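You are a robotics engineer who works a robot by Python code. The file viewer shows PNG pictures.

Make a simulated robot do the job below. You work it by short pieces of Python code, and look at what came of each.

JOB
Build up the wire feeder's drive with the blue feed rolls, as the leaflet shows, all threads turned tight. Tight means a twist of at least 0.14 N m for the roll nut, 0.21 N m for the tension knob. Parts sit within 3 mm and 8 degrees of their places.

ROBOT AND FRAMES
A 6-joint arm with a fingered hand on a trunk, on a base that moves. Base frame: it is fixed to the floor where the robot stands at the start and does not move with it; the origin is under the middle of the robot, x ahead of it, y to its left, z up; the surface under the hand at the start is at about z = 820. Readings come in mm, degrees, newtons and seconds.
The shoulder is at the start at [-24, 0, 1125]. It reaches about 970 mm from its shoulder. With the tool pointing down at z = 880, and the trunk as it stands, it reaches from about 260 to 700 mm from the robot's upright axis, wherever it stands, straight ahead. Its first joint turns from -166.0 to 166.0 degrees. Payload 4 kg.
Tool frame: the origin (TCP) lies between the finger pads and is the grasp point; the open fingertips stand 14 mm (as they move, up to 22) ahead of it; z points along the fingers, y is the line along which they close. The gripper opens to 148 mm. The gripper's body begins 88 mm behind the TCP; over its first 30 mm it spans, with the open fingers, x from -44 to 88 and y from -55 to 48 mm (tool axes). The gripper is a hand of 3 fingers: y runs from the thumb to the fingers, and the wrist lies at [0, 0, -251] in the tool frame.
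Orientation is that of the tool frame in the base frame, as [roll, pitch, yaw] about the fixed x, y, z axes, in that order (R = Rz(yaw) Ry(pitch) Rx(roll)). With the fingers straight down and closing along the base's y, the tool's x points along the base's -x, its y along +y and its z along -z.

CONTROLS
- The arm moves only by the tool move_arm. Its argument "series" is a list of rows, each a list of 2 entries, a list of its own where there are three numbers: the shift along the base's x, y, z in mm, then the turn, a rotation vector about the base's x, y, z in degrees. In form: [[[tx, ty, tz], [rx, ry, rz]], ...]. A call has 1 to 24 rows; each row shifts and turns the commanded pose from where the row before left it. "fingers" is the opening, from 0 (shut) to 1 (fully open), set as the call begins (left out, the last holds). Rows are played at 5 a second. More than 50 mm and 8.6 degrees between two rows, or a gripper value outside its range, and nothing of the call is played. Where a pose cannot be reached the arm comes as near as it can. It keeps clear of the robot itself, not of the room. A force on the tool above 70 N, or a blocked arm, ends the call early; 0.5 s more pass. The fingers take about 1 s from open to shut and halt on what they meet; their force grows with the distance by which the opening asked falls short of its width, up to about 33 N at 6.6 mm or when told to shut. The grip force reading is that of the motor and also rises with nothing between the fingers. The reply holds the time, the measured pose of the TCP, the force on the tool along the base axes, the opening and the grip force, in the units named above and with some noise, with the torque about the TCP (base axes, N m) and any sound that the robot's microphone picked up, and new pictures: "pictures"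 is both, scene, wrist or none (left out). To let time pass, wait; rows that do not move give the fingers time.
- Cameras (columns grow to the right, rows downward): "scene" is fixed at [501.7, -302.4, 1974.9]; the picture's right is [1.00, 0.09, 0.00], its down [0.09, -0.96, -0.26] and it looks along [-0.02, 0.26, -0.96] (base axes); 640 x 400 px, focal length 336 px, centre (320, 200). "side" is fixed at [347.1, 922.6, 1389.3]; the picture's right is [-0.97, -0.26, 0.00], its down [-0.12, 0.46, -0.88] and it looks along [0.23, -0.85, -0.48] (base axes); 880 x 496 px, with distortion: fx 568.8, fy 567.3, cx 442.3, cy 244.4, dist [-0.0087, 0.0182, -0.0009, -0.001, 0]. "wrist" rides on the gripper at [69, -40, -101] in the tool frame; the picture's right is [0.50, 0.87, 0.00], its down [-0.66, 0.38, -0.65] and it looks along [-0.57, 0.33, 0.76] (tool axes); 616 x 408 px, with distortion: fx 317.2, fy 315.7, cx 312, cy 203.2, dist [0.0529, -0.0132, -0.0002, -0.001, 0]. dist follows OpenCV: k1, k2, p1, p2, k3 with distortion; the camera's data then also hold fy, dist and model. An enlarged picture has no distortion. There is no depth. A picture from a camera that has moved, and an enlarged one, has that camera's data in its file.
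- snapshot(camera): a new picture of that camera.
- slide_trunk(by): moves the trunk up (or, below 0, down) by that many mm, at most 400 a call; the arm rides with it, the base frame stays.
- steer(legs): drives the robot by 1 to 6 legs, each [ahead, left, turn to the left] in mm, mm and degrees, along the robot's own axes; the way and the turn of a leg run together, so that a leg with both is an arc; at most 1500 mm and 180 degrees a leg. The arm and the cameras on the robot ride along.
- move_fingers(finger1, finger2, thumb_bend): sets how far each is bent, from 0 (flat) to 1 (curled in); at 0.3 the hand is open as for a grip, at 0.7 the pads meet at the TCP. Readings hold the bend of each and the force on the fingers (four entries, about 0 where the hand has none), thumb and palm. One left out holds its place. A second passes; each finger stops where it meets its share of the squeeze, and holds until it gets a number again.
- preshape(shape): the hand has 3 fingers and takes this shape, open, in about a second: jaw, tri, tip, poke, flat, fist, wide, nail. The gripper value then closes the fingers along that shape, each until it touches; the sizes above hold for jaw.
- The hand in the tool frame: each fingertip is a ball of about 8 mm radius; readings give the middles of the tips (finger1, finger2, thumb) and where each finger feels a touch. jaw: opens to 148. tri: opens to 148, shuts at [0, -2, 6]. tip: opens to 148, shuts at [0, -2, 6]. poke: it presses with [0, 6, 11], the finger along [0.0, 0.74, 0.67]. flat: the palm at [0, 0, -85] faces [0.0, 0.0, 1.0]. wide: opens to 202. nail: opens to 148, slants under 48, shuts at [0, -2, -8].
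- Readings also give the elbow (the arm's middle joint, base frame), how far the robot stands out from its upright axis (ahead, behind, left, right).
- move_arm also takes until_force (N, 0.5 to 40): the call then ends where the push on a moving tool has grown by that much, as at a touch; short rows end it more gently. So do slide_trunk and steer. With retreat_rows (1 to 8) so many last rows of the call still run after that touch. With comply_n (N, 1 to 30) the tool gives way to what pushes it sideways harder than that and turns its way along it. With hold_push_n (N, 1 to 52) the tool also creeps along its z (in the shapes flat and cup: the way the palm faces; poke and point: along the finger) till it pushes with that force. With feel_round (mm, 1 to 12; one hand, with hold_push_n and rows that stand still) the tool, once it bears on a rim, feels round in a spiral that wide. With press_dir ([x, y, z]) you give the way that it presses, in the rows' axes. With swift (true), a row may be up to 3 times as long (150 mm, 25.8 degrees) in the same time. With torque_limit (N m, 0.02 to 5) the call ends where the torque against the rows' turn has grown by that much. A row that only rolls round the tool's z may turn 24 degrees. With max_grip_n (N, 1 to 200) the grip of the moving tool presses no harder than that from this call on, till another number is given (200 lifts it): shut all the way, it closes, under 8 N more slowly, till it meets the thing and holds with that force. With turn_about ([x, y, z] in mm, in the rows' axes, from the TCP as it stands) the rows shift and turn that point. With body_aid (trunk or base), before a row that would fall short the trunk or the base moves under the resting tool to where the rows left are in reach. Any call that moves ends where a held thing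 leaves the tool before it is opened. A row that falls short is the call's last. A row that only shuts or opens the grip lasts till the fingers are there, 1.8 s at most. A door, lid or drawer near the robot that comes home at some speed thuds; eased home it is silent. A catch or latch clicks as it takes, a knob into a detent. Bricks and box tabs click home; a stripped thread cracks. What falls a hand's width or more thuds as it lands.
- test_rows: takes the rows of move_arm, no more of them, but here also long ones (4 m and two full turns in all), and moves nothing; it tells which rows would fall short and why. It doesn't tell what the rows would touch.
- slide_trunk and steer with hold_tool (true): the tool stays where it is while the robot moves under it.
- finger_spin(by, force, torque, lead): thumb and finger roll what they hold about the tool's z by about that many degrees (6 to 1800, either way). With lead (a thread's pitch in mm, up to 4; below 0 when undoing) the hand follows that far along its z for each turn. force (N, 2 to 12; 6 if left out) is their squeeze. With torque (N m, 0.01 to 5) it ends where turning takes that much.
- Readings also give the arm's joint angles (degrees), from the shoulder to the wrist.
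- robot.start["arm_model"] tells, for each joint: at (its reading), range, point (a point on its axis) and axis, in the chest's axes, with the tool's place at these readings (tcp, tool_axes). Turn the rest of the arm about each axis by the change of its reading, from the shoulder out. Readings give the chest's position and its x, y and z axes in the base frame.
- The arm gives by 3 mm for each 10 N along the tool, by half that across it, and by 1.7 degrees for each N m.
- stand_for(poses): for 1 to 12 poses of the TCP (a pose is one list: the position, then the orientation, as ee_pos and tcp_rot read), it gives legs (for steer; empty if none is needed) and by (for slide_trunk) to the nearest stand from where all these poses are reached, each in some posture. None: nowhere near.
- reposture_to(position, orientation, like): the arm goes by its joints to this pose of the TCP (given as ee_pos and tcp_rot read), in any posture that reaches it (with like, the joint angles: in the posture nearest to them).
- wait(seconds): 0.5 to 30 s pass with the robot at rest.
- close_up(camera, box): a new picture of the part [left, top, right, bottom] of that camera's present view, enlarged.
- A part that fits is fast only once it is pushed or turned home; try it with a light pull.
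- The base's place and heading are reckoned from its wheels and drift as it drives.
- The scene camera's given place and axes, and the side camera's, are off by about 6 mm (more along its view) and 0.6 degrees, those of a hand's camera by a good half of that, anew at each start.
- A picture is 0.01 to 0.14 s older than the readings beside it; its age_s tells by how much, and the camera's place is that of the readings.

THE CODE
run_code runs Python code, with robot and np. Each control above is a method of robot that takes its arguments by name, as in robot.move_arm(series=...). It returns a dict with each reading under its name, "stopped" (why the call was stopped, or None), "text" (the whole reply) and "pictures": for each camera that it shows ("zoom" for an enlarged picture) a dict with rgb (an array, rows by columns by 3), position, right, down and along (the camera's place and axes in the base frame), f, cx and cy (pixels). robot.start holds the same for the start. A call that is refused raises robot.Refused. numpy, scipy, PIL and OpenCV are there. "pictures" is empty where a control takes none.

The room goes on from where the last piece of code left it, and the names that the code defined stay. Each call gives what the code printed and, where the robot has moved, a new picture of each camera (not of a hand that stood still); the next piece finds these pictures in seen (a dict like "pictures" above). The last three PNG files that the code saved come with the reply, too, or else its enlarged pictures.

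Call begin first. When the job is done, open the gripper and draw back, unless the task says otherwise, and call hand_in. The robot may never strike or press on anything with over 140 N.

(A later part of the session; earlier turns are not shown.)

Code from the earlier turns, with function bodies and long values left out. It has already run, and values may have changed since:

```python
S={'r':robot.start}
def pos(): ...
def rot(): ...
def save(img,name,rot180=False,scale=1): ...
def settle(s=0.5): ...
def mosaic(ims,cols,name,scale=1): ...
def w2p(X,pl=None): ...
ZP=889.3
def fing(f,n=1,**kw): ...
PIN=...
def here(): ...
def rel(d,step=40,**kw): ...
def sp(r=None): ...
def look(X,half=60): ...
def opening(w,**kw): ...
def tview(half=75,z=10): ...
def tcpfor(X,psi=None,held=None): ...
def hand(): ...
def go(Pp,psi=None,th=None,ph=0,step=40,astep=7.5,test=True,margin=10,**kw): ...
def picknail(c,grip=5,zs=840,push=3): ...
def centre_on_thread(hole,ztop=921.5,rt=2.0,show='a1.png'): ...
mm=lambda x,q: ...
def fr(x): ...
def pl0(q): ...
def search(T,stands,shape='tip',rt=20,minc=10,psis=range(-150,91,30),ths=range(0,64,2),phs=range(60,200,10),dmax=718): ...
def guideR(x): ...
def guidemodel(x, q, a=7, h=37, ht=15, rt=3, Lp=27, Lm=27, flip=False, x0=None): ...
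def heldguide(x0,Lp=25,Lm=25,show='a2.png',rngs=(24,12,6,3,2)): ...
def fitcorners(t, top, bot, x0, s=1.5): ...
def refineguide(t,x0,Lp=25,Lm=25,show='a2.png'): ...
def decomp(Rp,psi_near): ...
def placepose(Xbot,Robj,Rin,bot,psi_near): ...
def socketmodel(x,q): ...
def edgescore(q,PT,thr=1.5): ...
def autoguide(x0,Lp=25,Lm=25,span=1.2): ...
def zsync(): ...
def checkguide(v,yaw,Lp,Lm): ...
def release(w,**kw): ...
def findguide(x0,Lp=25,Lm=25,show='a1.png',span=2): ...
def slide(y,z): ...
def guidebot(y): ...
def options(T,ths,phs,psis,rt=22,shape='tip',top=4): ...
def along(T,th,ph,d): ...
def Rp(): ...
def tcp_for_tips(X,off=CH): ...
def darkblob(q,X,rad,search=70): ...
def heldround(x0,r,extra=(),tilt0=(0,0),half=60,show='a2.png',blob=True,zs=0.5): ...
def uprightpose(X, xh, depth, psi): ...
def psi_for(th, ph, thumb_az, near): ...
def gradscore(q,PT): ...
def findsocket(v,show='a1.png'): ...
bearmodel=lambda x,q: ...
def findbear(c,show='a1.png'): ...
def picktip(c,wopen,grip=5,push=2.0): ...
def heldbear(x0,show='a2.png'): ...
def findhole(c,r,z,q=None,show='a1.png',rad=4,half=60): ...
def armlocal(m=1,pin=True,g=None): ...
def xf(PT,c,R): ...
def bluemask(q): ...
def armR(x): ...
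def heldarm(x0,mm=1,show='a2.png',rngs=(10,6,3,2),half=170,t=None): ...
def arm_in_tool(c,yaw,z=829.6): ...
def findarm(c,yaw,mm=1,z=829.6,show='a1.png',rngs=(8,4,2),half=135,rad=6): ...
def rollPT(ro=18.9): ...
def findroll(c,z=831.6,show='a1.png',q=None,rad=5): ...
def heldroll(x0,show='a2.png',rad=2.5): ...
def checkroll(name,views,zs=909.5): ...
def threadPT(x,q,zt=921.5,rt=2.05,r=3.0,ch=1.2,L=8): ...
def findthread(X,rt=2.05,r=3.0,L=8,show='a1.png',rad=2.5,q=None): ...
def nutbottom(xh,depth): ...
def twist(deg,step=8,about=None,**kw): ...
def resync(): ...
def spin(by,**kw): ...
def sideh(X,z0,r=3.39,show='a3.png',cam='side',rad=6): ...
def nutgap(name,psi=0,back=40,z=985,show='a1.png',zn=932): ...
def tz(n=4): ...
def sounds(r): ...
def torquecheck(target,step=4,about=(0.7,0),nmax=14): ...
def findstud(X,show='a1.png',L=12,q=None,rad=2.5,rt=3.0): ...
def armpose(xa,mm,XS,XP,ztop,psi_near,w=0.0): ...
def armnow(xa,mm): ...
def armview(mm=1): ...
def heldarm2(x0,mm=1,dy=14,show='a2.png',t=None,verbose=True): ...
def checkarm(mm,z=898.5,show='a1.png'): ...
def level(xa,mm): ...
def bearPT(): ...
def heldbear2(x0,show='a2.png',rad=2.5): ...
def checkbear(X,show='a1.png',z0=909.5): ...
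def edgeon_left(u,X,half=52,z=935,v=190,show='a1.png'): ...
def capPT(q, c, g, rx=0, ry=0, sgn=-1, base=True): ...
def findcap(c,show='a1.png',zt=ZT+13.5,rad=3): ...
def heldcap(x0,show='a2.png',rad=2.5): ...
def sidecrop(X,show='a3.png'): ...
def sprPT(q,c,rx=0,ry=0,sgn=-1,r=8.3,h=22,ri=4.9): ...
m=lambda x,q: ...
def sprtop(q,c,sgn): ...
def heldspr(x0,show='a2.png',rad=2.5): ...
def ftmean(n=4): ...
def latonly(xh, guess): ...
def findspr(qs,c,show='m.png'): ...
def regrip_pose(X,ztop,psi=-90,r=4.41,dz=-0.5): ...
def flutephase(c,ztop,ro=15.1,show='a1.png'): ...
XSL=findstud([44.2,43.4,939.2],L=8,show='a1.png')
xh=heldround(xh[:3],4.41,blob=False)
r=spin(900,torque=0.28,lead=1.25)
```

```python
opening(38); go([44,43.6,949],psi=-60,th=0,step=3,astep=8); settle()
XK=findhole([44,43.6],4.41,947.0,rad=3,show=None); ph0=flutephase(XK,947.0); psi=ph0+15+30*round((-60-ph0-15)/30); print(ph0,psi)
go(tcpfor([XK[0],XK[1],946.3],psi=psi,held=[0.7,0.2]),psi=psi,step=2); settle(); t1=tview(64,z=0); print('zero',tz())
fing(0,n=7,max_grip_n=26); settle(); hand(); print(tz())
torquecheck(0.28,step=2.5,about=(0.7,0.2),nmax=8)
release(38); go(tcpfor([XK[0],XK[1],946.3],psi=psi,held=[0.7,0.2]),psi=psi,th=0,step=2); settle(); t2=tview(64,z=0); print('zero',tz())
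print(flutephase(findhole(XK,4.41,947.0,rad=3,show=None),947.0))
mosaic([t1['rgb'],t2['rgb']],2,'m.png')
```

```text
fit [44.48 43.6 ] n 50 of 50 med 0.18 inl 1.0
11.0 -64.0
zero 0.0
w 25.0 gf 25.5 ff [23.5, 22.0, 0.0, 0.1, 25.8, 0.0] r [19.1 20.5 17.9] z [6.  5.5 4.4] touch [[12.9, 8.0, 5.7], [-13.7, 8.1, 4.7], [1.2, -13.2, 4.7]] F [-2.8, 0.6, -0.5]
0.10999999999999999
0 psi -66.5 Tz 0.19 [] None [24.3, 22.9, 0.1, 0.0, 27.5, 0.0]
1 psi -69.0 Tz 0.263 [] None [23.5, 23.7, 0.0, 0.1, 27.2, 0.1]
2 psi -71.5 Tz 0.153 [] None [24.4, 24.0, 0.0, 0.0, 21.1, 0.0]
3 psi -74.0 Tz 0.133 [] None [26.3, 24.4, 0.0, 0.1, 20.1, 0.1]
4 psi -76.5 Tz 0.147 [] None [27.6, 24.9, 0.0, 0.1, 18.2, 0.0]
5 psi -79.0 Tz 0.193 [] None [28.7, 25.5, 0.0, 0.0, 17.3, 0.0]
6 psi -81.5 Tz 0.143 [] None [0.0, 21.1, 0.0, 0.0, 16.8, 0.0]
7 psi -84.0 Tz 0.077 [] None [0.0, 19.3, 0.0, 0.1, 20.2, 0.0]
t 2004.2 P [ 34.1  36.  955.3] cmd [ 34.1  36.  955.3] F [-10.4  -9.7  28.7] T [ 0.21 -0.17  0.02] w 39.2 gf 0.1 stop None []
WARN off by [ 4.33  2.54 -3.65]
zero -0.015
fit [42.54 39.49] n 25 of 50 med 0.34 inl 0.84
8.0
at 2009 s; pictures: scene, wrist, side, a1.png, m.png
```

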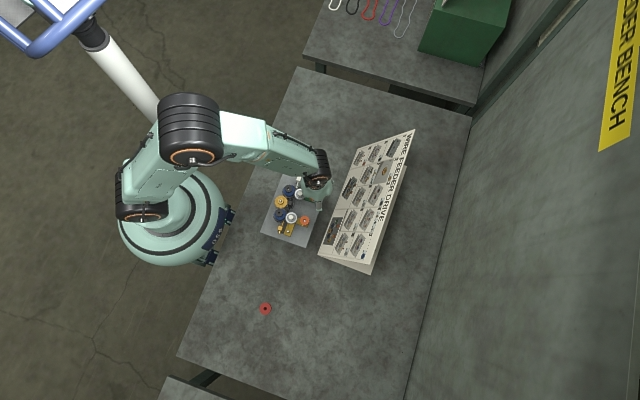

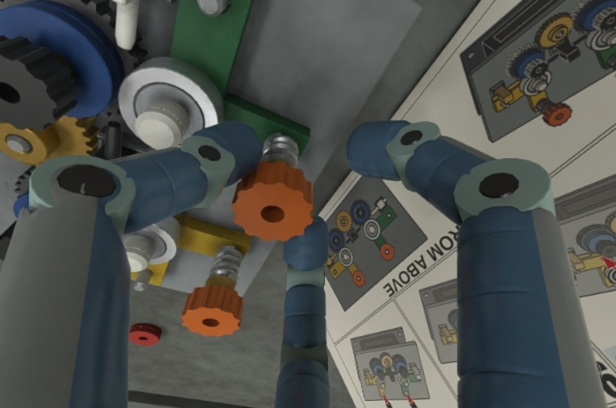

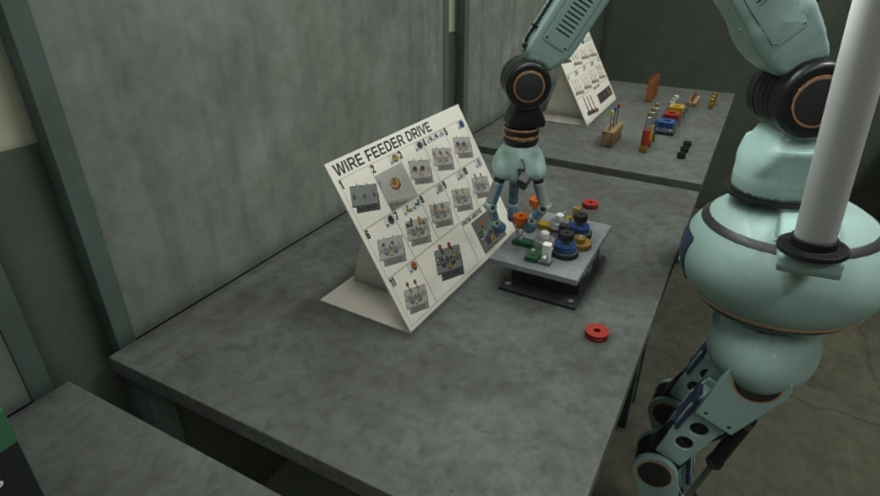

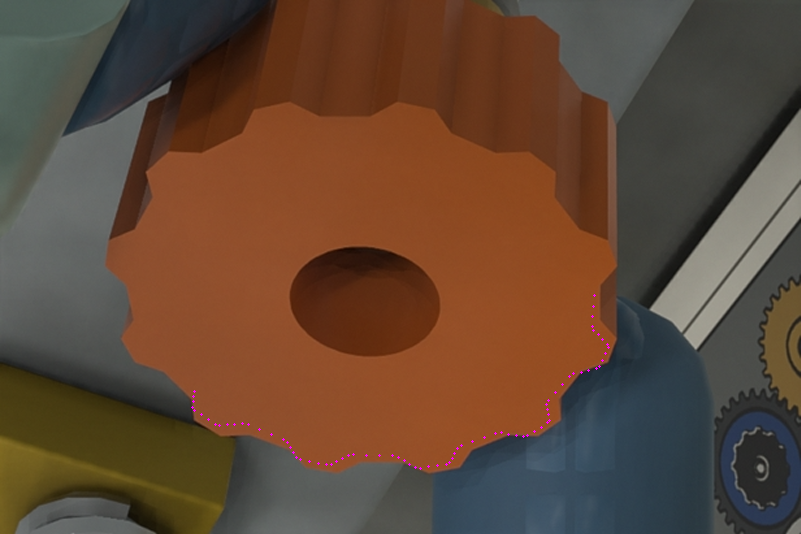

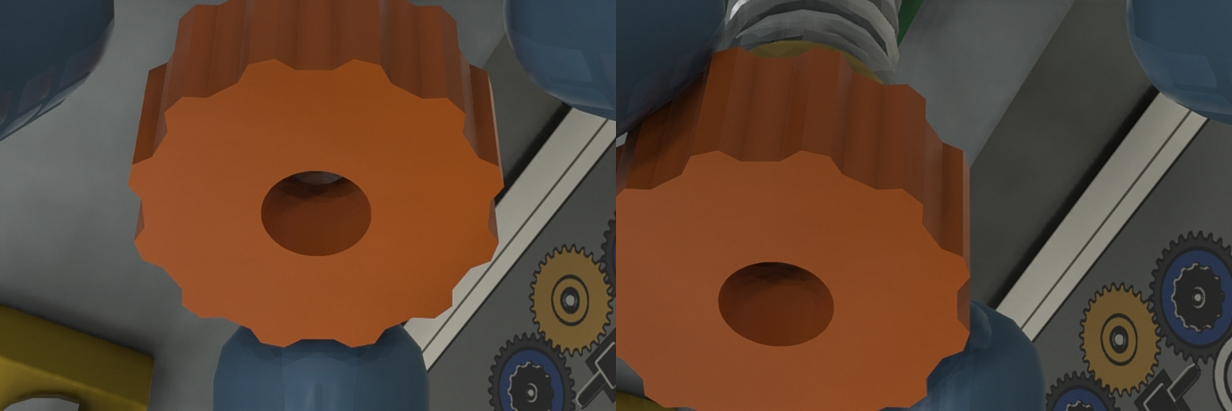

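```python
r=robot.wait(seconds=0.5)
print(r['text'])
s=robot.snapshot(camera='wrist')
```

```text
t: 2009.3
ee_pos: [462.2, -0.7, 937.2]
tcp_rot: [179.7, 0.1, 72.7]
wrist_force: [-1.4, 0.5, -0.5]
mean force: [-2.12, 1.16, -0.09]
ft_torque: [-0.01, -0.05, -0.02]
gripper_width: 39.3
grip_force: 0.1
shape: tip
bend: [0.6, 0.6, 0.59]
finger forces: [0.0, 0.0, 0.1, 0.0, 2.6, 0.0]
fingertips: [[23.5, 14.3, 6.3], [-23.8, 14.2, 5.6], [0.1, -27.2, 5.9]]
touch: [-, -, [-1.7, -22.7, 2.0]]
joint angles: [-28.1, 29.1, 0.0, 116.8, -3.9, 30.5, 35.1]
elbow: [259.4, -60.5, 1463.7]
trunk travel left (down, up): [-318.0, -1.0]
robot x, y, heading: [38.2, -112.1, -13.8]
stands out: [445.0, 260.0, 351.0, 260.0]
chest position: [3.6, -101.9, 1172.1]
chest axes: [[0.9694, -0.2364, -0.0654], [0.2369, 0.9715, -0.0001], [0.0635, -0.0154, 0.9979]]
stops so far: 2
at 2009 s; pictures: scene, wrist, side
```

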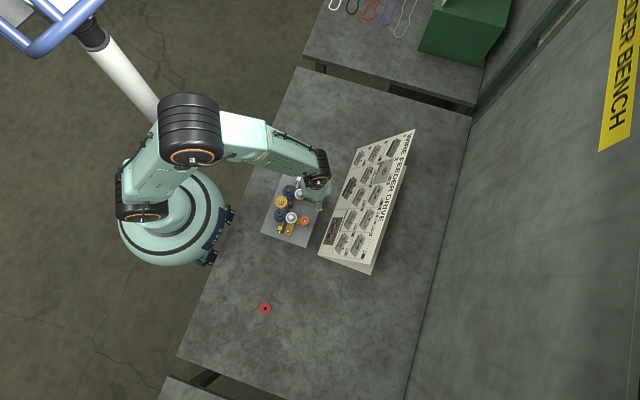

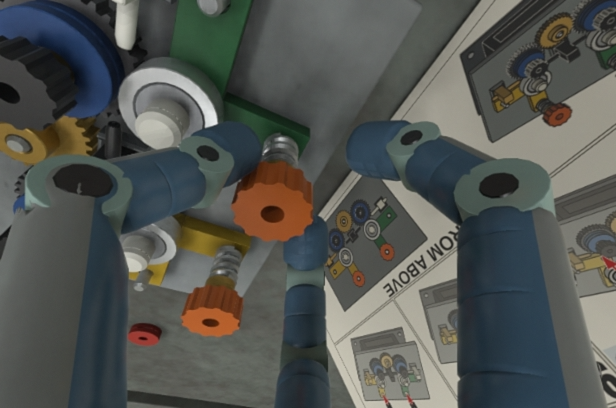

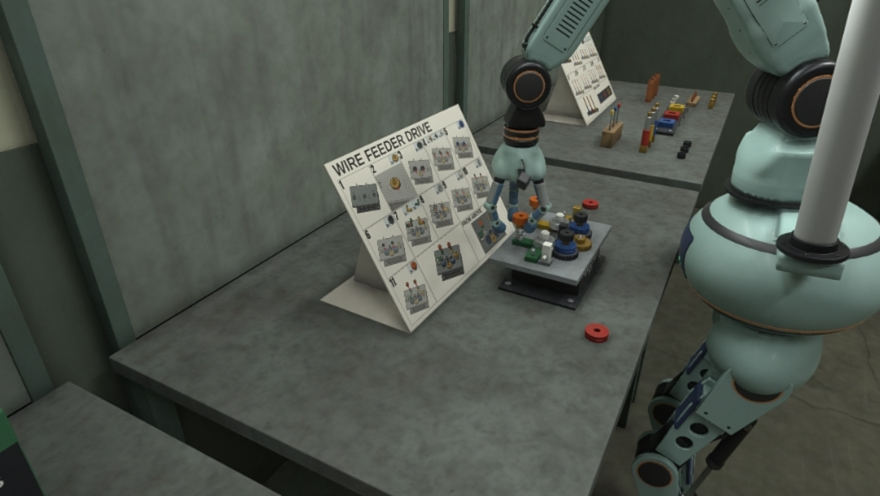

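```python
settle(); print('before resync'); sp(); resync(); sp()
R=rot(); p=pos()
for t in S['r']['fingertips']:
    q=w2p(p+R.apply(t)); print(q.round(1), np.linalg.norm(q[:2]-[44,43.6]).round(1))
print(S['psi'])
```

```text
before resync
t 2009.8 P [ 52.9  51.3 937.1] cmd [ 49.4  47.8 941.1] F [-2.1  0.  -0.9] T [-0.    0.01 -0.02] w 39.6 gf 0.1 stop None []
t 2009.8 P [ 52.9  51.3 937.1] cmd [ 52.9  51.3 937.1] F [-2.1  0.  -0.9] T [-0.    0.01 -0.02] w 39.6 gf 0.1 stop None []
[ 68.8  73.7 930.9] 39.0
[ 65.5  26.5 931.6] 27.4
[ 25.3  52.5 931.3] 20.7
-63.9346076496375
at 2010 s; pictures: scene, wrist, side
```

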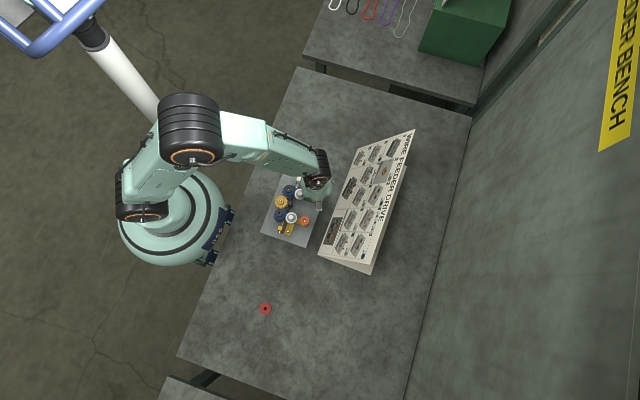

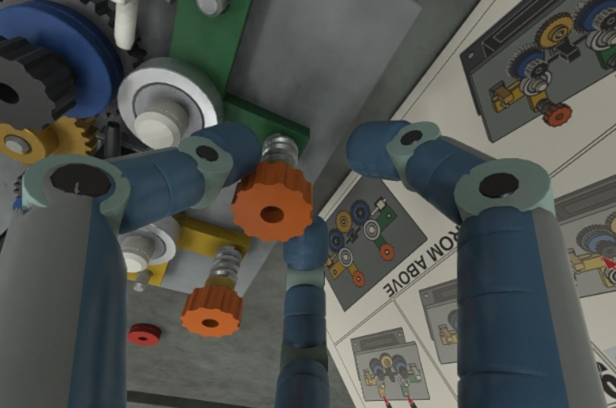

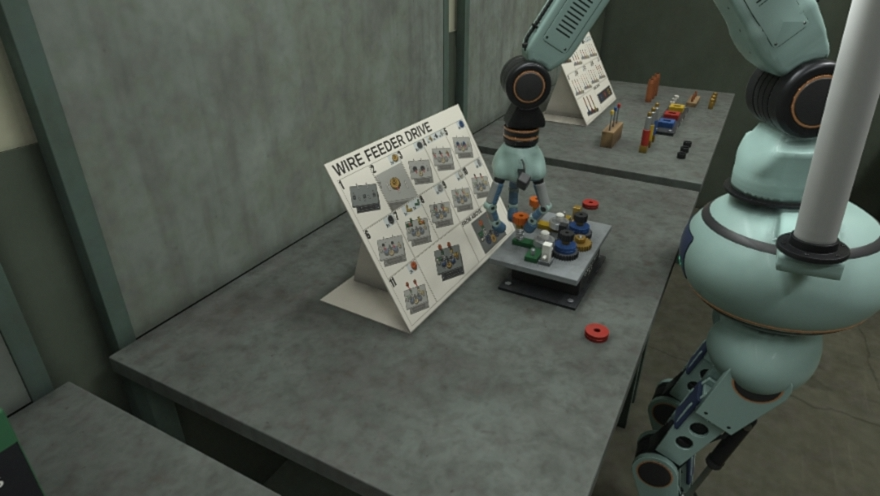

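```python
r=rel([-8.0,-6.5,1.5],step=3,until_force=5); settle(); sp(); hand()
R=rot(); p=pos()
for t in S['r']['fingertips']:
    q=w2p(p+R.apply(t)); print(q.round(1), np.linalg.norm(q[:2]-[44,43.6]).round(1))
```

```text
t 2011.6 P [ 46.8  43.5 937.6] cmd [ 45.9  44.1 938.1] F [-0.1 -0.1 -0.4] T [-0.02 -0.03 -0.02] w 37.8 gf 0.0 stop None []
w 37.8 gf 0.0 ff [0.0, 0.0, 0.0, 0.0, 0.0, 0.0] r [27.5 27.7 26.7] z [6.3 5.6 6.5] touch None F [-0.1, -0.1, -0.4]
[ 62.7  65.9 931.3] 29.1
[ 59.4  18.7 932.1] 29.2
[ 20.2  45.6 931. ] 23.8
at 2012 s; pictures: scene, wrist, side
```

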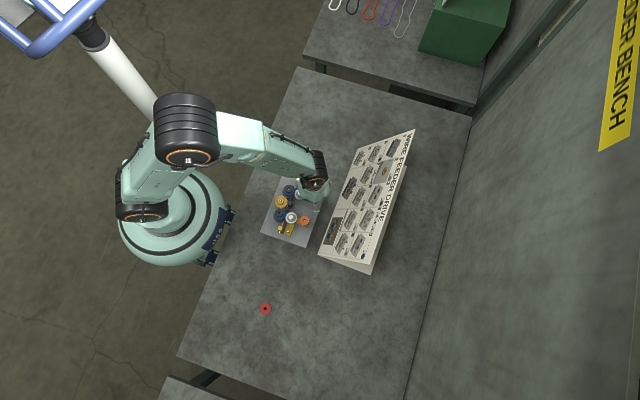

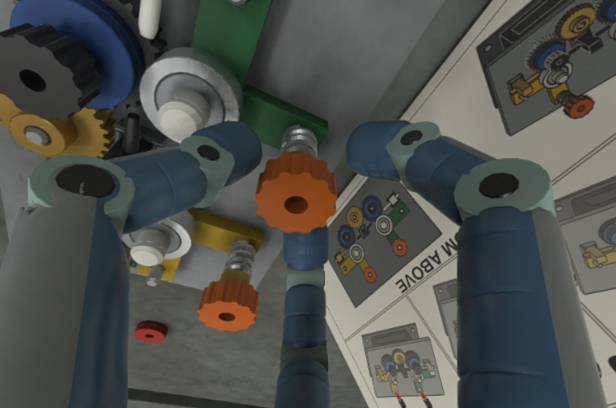

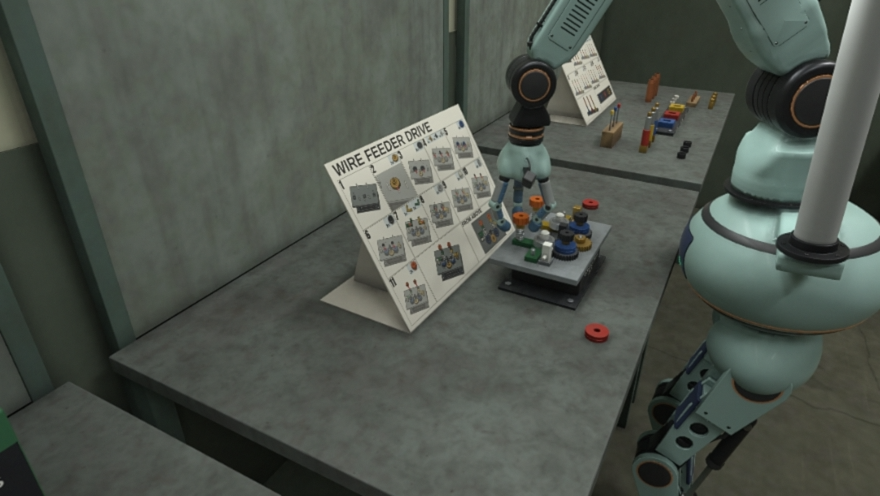

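```python
r=rel([-2.2,0,1.0],step=3,until_force=4); opening(44); settle(); sp(); hand()
r=rel([0,0,24],step=4,until_force=4); sp(); hand()
if not r['stopped']:
    r=rel([0,0,30],step=10,until_force=4); settle(); sp()
```

```text
t 2013.2 P [ 45.4  44.8 938.6] cmd [ 44.2  44.3 939. ] F [ 0.  -0.1 -0.4] T [-0.02 -0.06  0.  ] w 43.6 gf 0.1 stop None []
w 43.6 gf 0.1 ff [0.1, 0.0, 0.1, 0.0, 0.0, 0.0] r [29.9 30.2 30.4] z [6.4 5.3 5.5] touch None F [0.0, -0.1, -0.4]
t 2014.8 P [ 44.2  42.8 963.7] cmd [ 44.2  43.9 963.2] F [-0.5 -0.2 -0.2] T [ 0.   -0.01 -0.02] w 43.6 gf 0.1 stop None []
w 43.6 gf 0.1 ff [0.1, 0.0, 0.0, 0.1, 0.0, 0.0] r [29.9 30.2 30.4] z [6.4 5.3 5.5] touch None F [-0.5, -0.1, -0.2]
t 2017.0 P [ 44.2  43.9 994.7] cmd [ 44.2  43.9 993.6] F [ 0.1  0.8 -0.2] T [-0.03  0.04  0.  ] w 43.6 gf 0.1 stop None []
at 2017 s; pictures: scene, wrist, side
```

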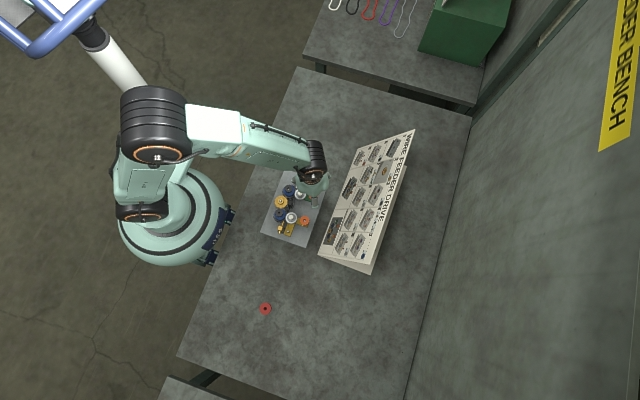

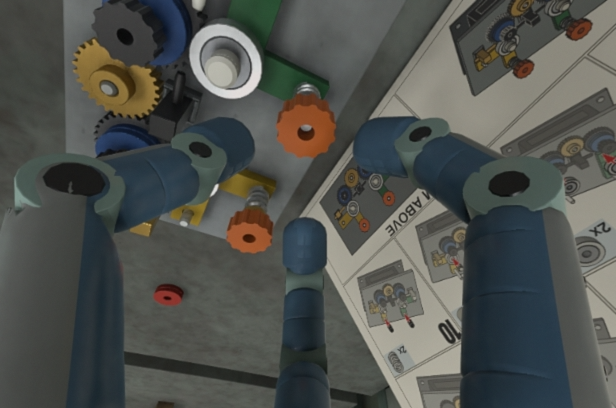

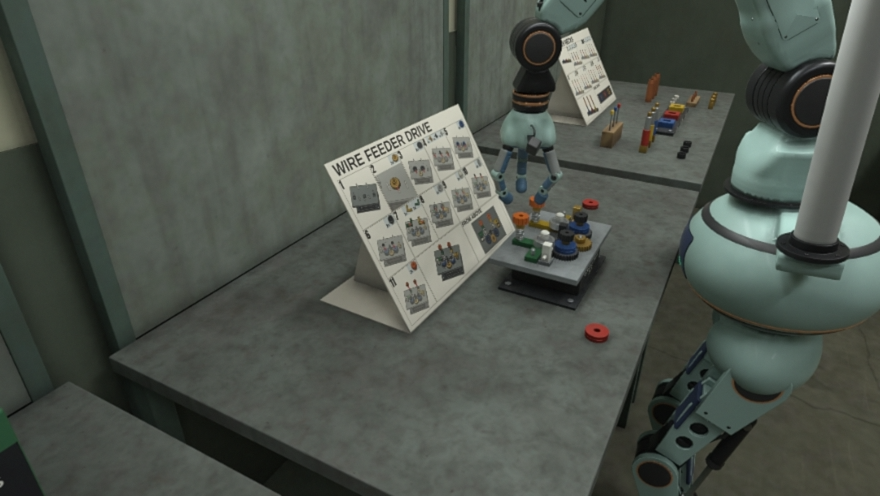

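```python
c=findhole([44,43.6],4.41,947.0); print(c)
print(flutephase(c,947.0))
print(sideh(PIN['SL'],947,r=4.41))
```

```text
fit [44.42 44.46] n 50 of 50 med 0.41 inl 1.0
[44.42 44.46]
11.0
(np.float64(947.0), np.float64(-0.0))
at 2017 s; pictures: a1.png, a3.png
```

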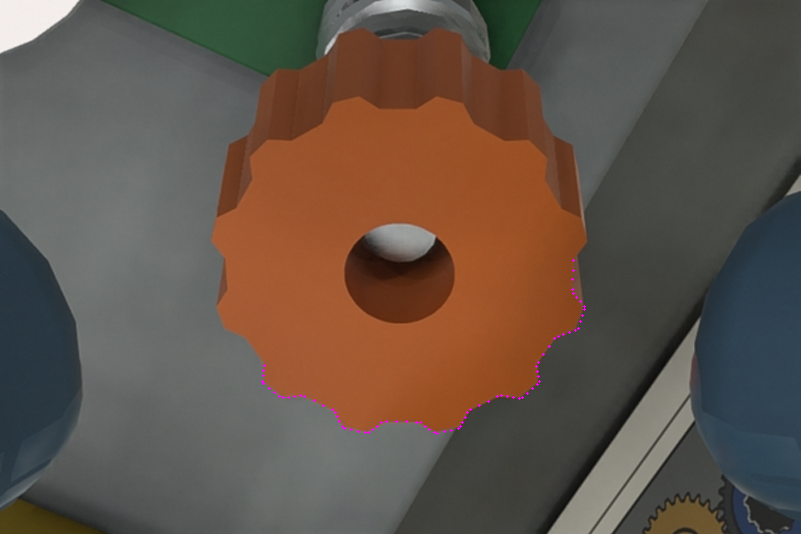

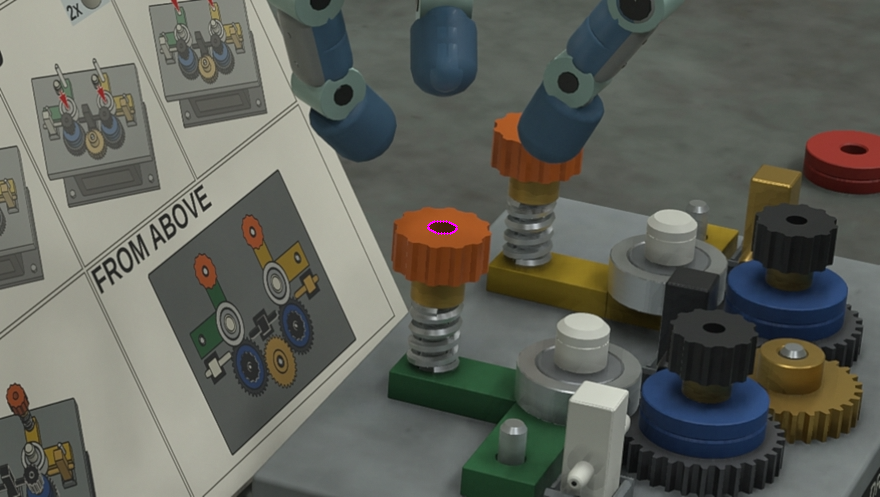

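```python
go([10,20,1030],psi=S['psi'],step=15); go([-60,-60,1030],psi=45); opening(148,n=3); settle(); sp()
q=look([-10,0,ZP+15],200); save(q['rgb'],'o1.png')
go([-50,0,1030],psi=0); settle()
q=look([-10,0,ZP+15],200); save(q['rgb'],'o2.png')
```

```text
t 2023.7 P [ -60.2  -59.  1029.8] cmd [ -60.   -59.8 1029.9] F [0.5 0.  0. ] T [ 0.01 -0.02 -0.01] w 147.5 gf 0.0 stop None []
at 2026 s; pictures: scene, wrist, side, o1.png, o2.png
```

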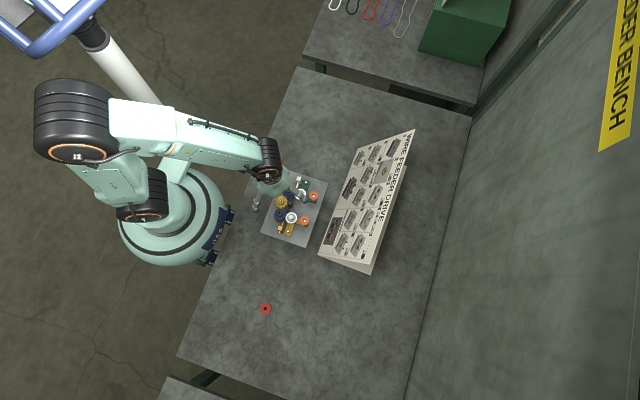

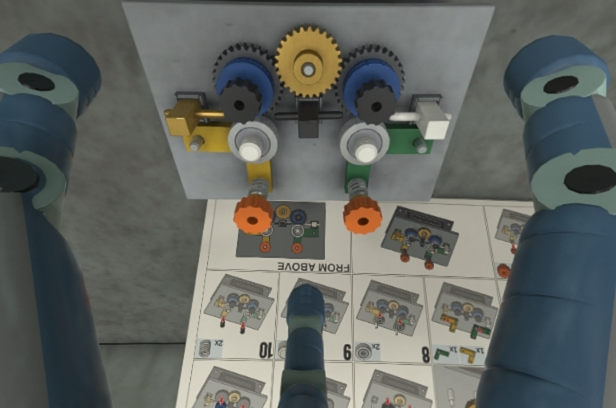

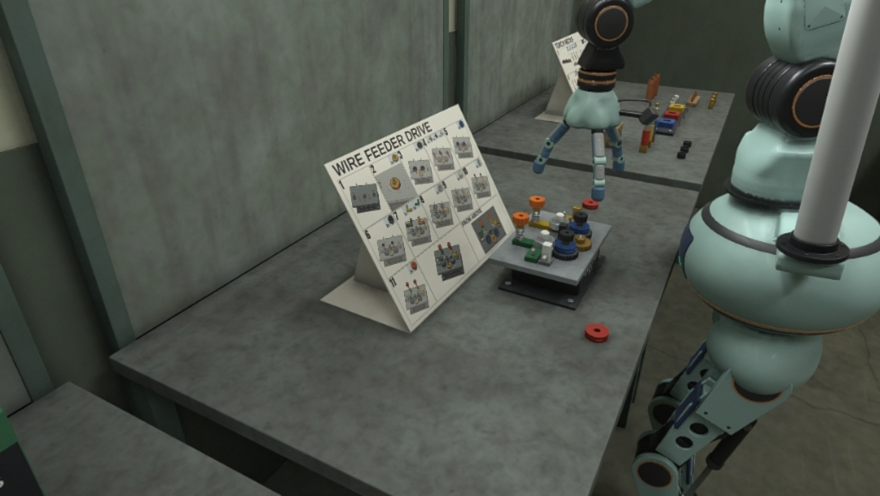

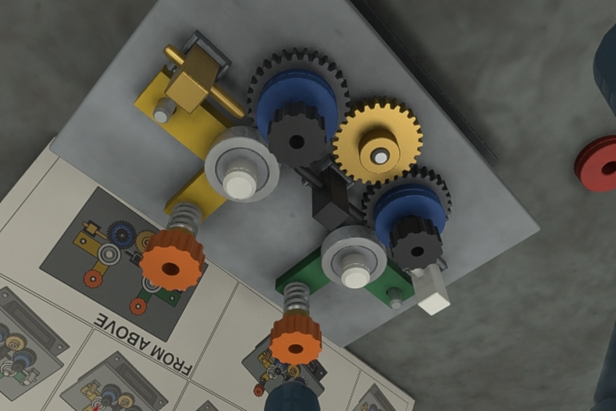

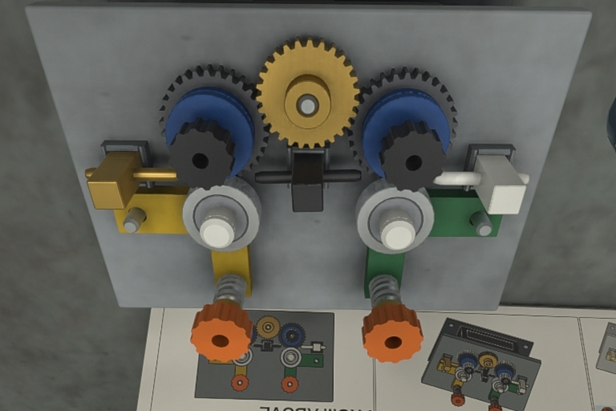

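```python
go([-70,0,1060],psi=0); settle()
a=robot.snapshot(camera='wrist')
z1=robot.close_up(camera='side',box=[486,180,626,290])
from PIL import Image
Image.fromarray(z1['pictures']['zoom']['rgb']).save('f1.png')
z2=robot.close_up(camera='side',box=[320,100,530,335])
Image.fromarray(z2['pictures']['zoom']['rgb']).save('f2.png')
z3=robot.close_up(camera='wrist',box=[200,130,440,290])
Image.fromarray(z3['pictures']['zoom']['rgb'][::-1,::-1]).save('f3.png')
```

```text
at 2028 s; pictures: scene, wrist, side, f1.png, f2.png, f3.png
```

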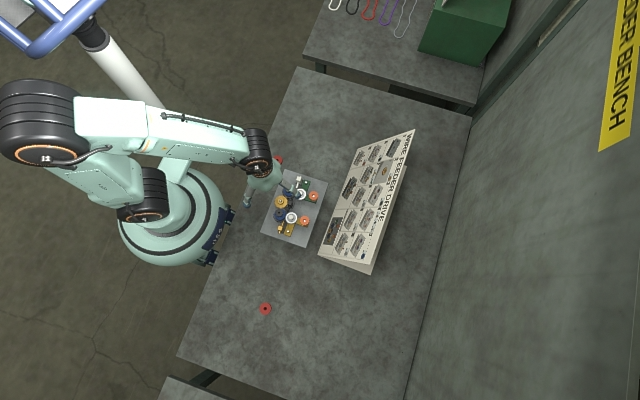

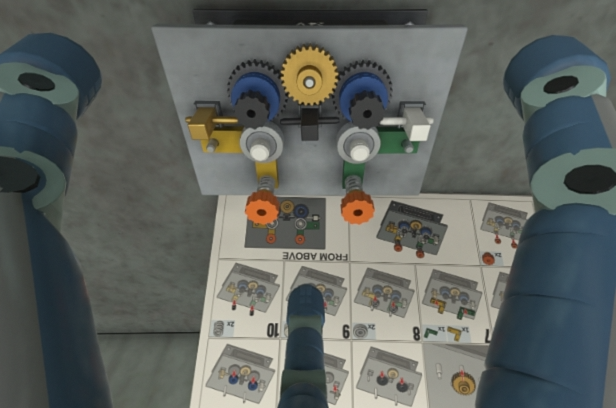

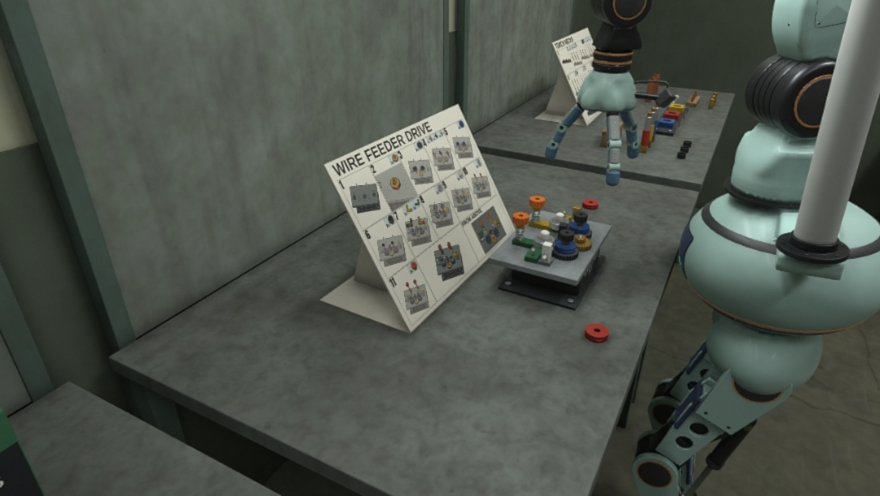

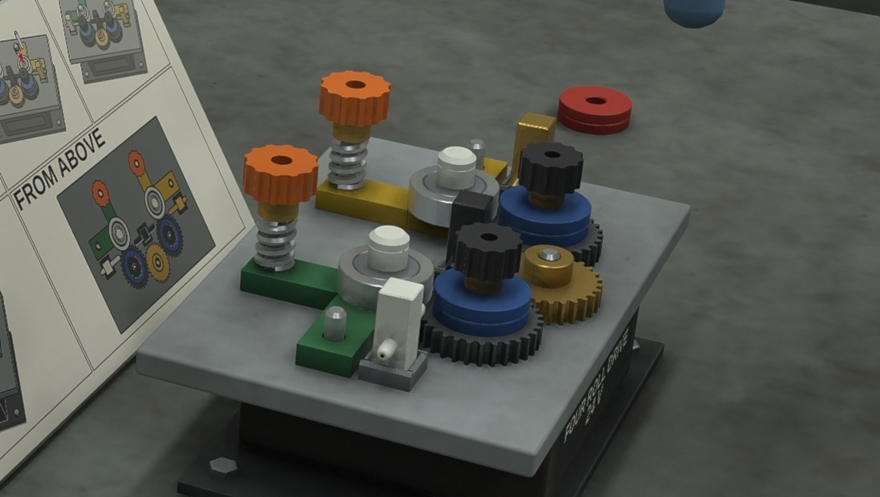

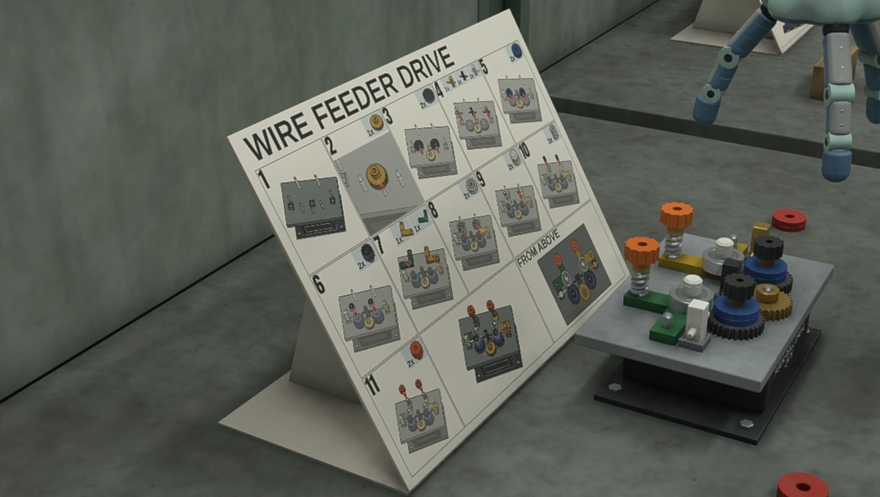

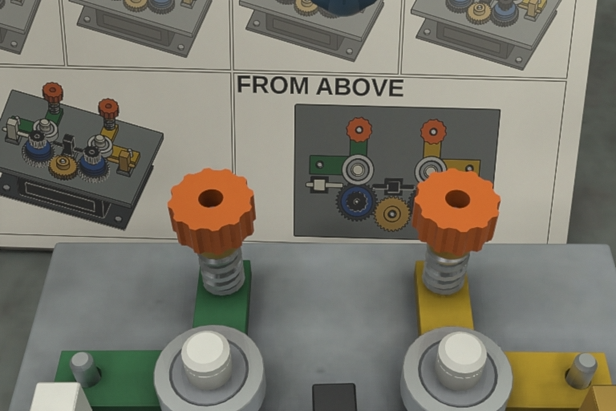

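```python
try:
    print('right knob',sideh(PIN['SR'],947,r=4.41,show=None))
    print('left knob',sideh(PIN['SL'],947,r=4.41,show=None))
    go([-40,0,1020],psi=0); settle()
    print(checkarm(1,show='a1.png')); print(checkarm(-1,show='a2.png'))
except Exception as e: print('err',e)
go([-50,0,1100],psi=0); go([-40,-130,1130],psi=0); settle(); sp(); print(S['r']['text'])
```

```text
right knob (np.float64(946.85), np.float64(0.2))
left knob (np.float64(947.0), np.float64(-0.0))
fit [ -3.64 -41.96 899.52   0.33   0.41  -0.91] n 169 of 214 med 0.38 inl 0.83
[ -3.64 -41.96 899.52   0.33   0.41  -0.91]
fit [ -2.77  43.29 898.54   0.42   0.46   0.53] n 153 of 214 med 0.31 inl 0.82
[ -2.77  43.29 898.54   0.42   0.46   0.53]
t 2032.0 P [ -41.  -130.1 1129.1] cmd [ -40.1 -129.6 1130. ] F [ 0.8 -0.6 -0.3] T [0.01 0.   0.01] w 147.5 gf 0.1 stop None []
t: 2032.0
ee_pos: [328.9, -155.5, 1129.1]
tcp_rot: [-179.8, 0.0, 136.5]
wrist_force: [0.6, -0.8, -0.3]
mean force: [-0.15, 0.0, -0.05]
ft_torque: [0.01, 0.0, 0.01]
gripper_width: 147.5
grip_force: 0.1
shape: tip
bend: [0.3, 0.3, 0.3]
finger forces: [0.0, 0.0, 0.1, 0.0, 0.0, 0.0]
fingertips: [[71.2, 41.5, 6.4], [-71.5, 40.7, 5.9], [1.1, -81.9, 5.3]]
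joint angles: [-5.5, -10.3, 0.0, 131.4, -0.6, 55.3, -54.3]
elbow: [28.6, -114.7, 1547.7]
trunk travel left (down, up): [-318.0, -1.0]
robot x, y, heading: [38.2, -112.1, -13.8]
stands out: [385.0, 260.0, 350.0, 260.0]
chest position: [3.9, -102.0, 1172.1]
chest axes: [[0.9694, -0.2364, -0.0655], [0.2369, 0.9715, 0.0], [0.0637, -0.0155, 0.9979]]
stops so far: 2
at 2032 s; pictures: scene, wrist, side, a1.png, a2.png
```

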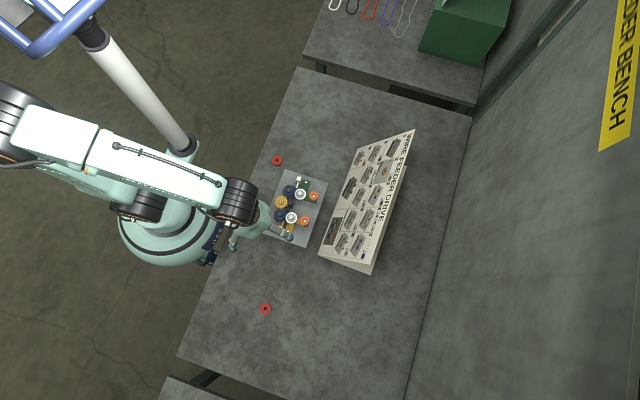

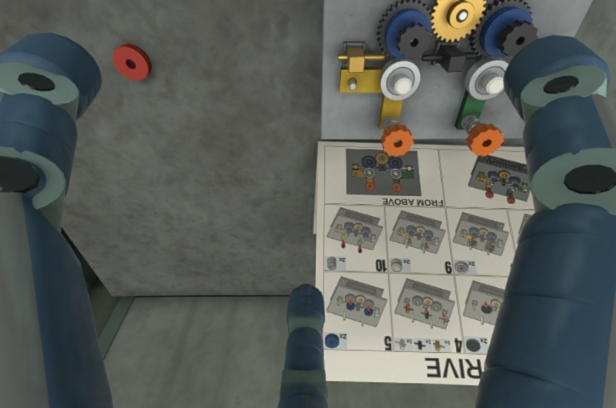

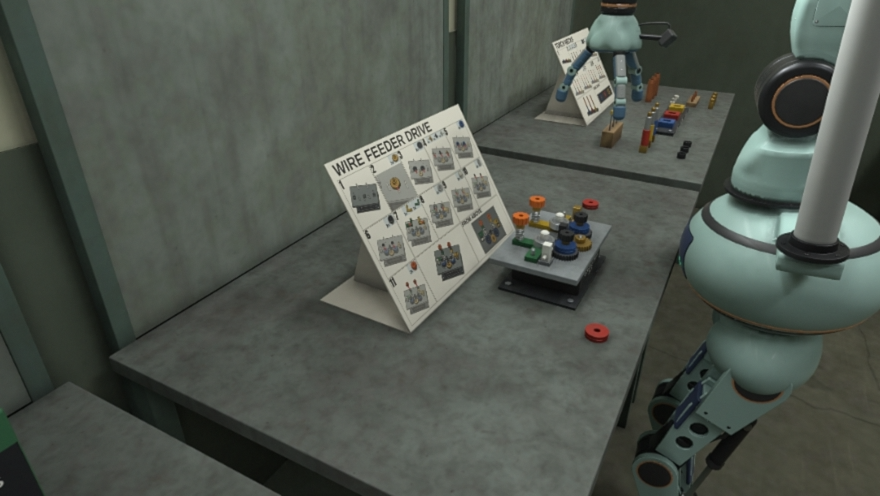

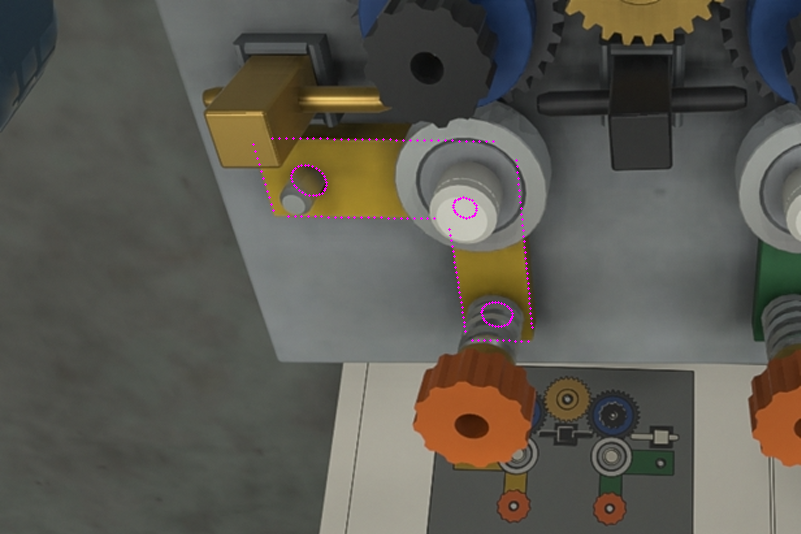

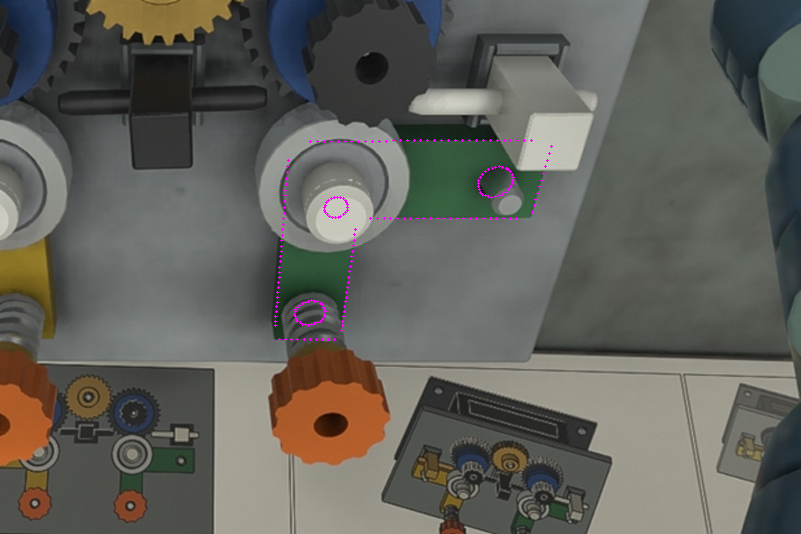

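Request:
hand_in()

```text
Handed in.
```

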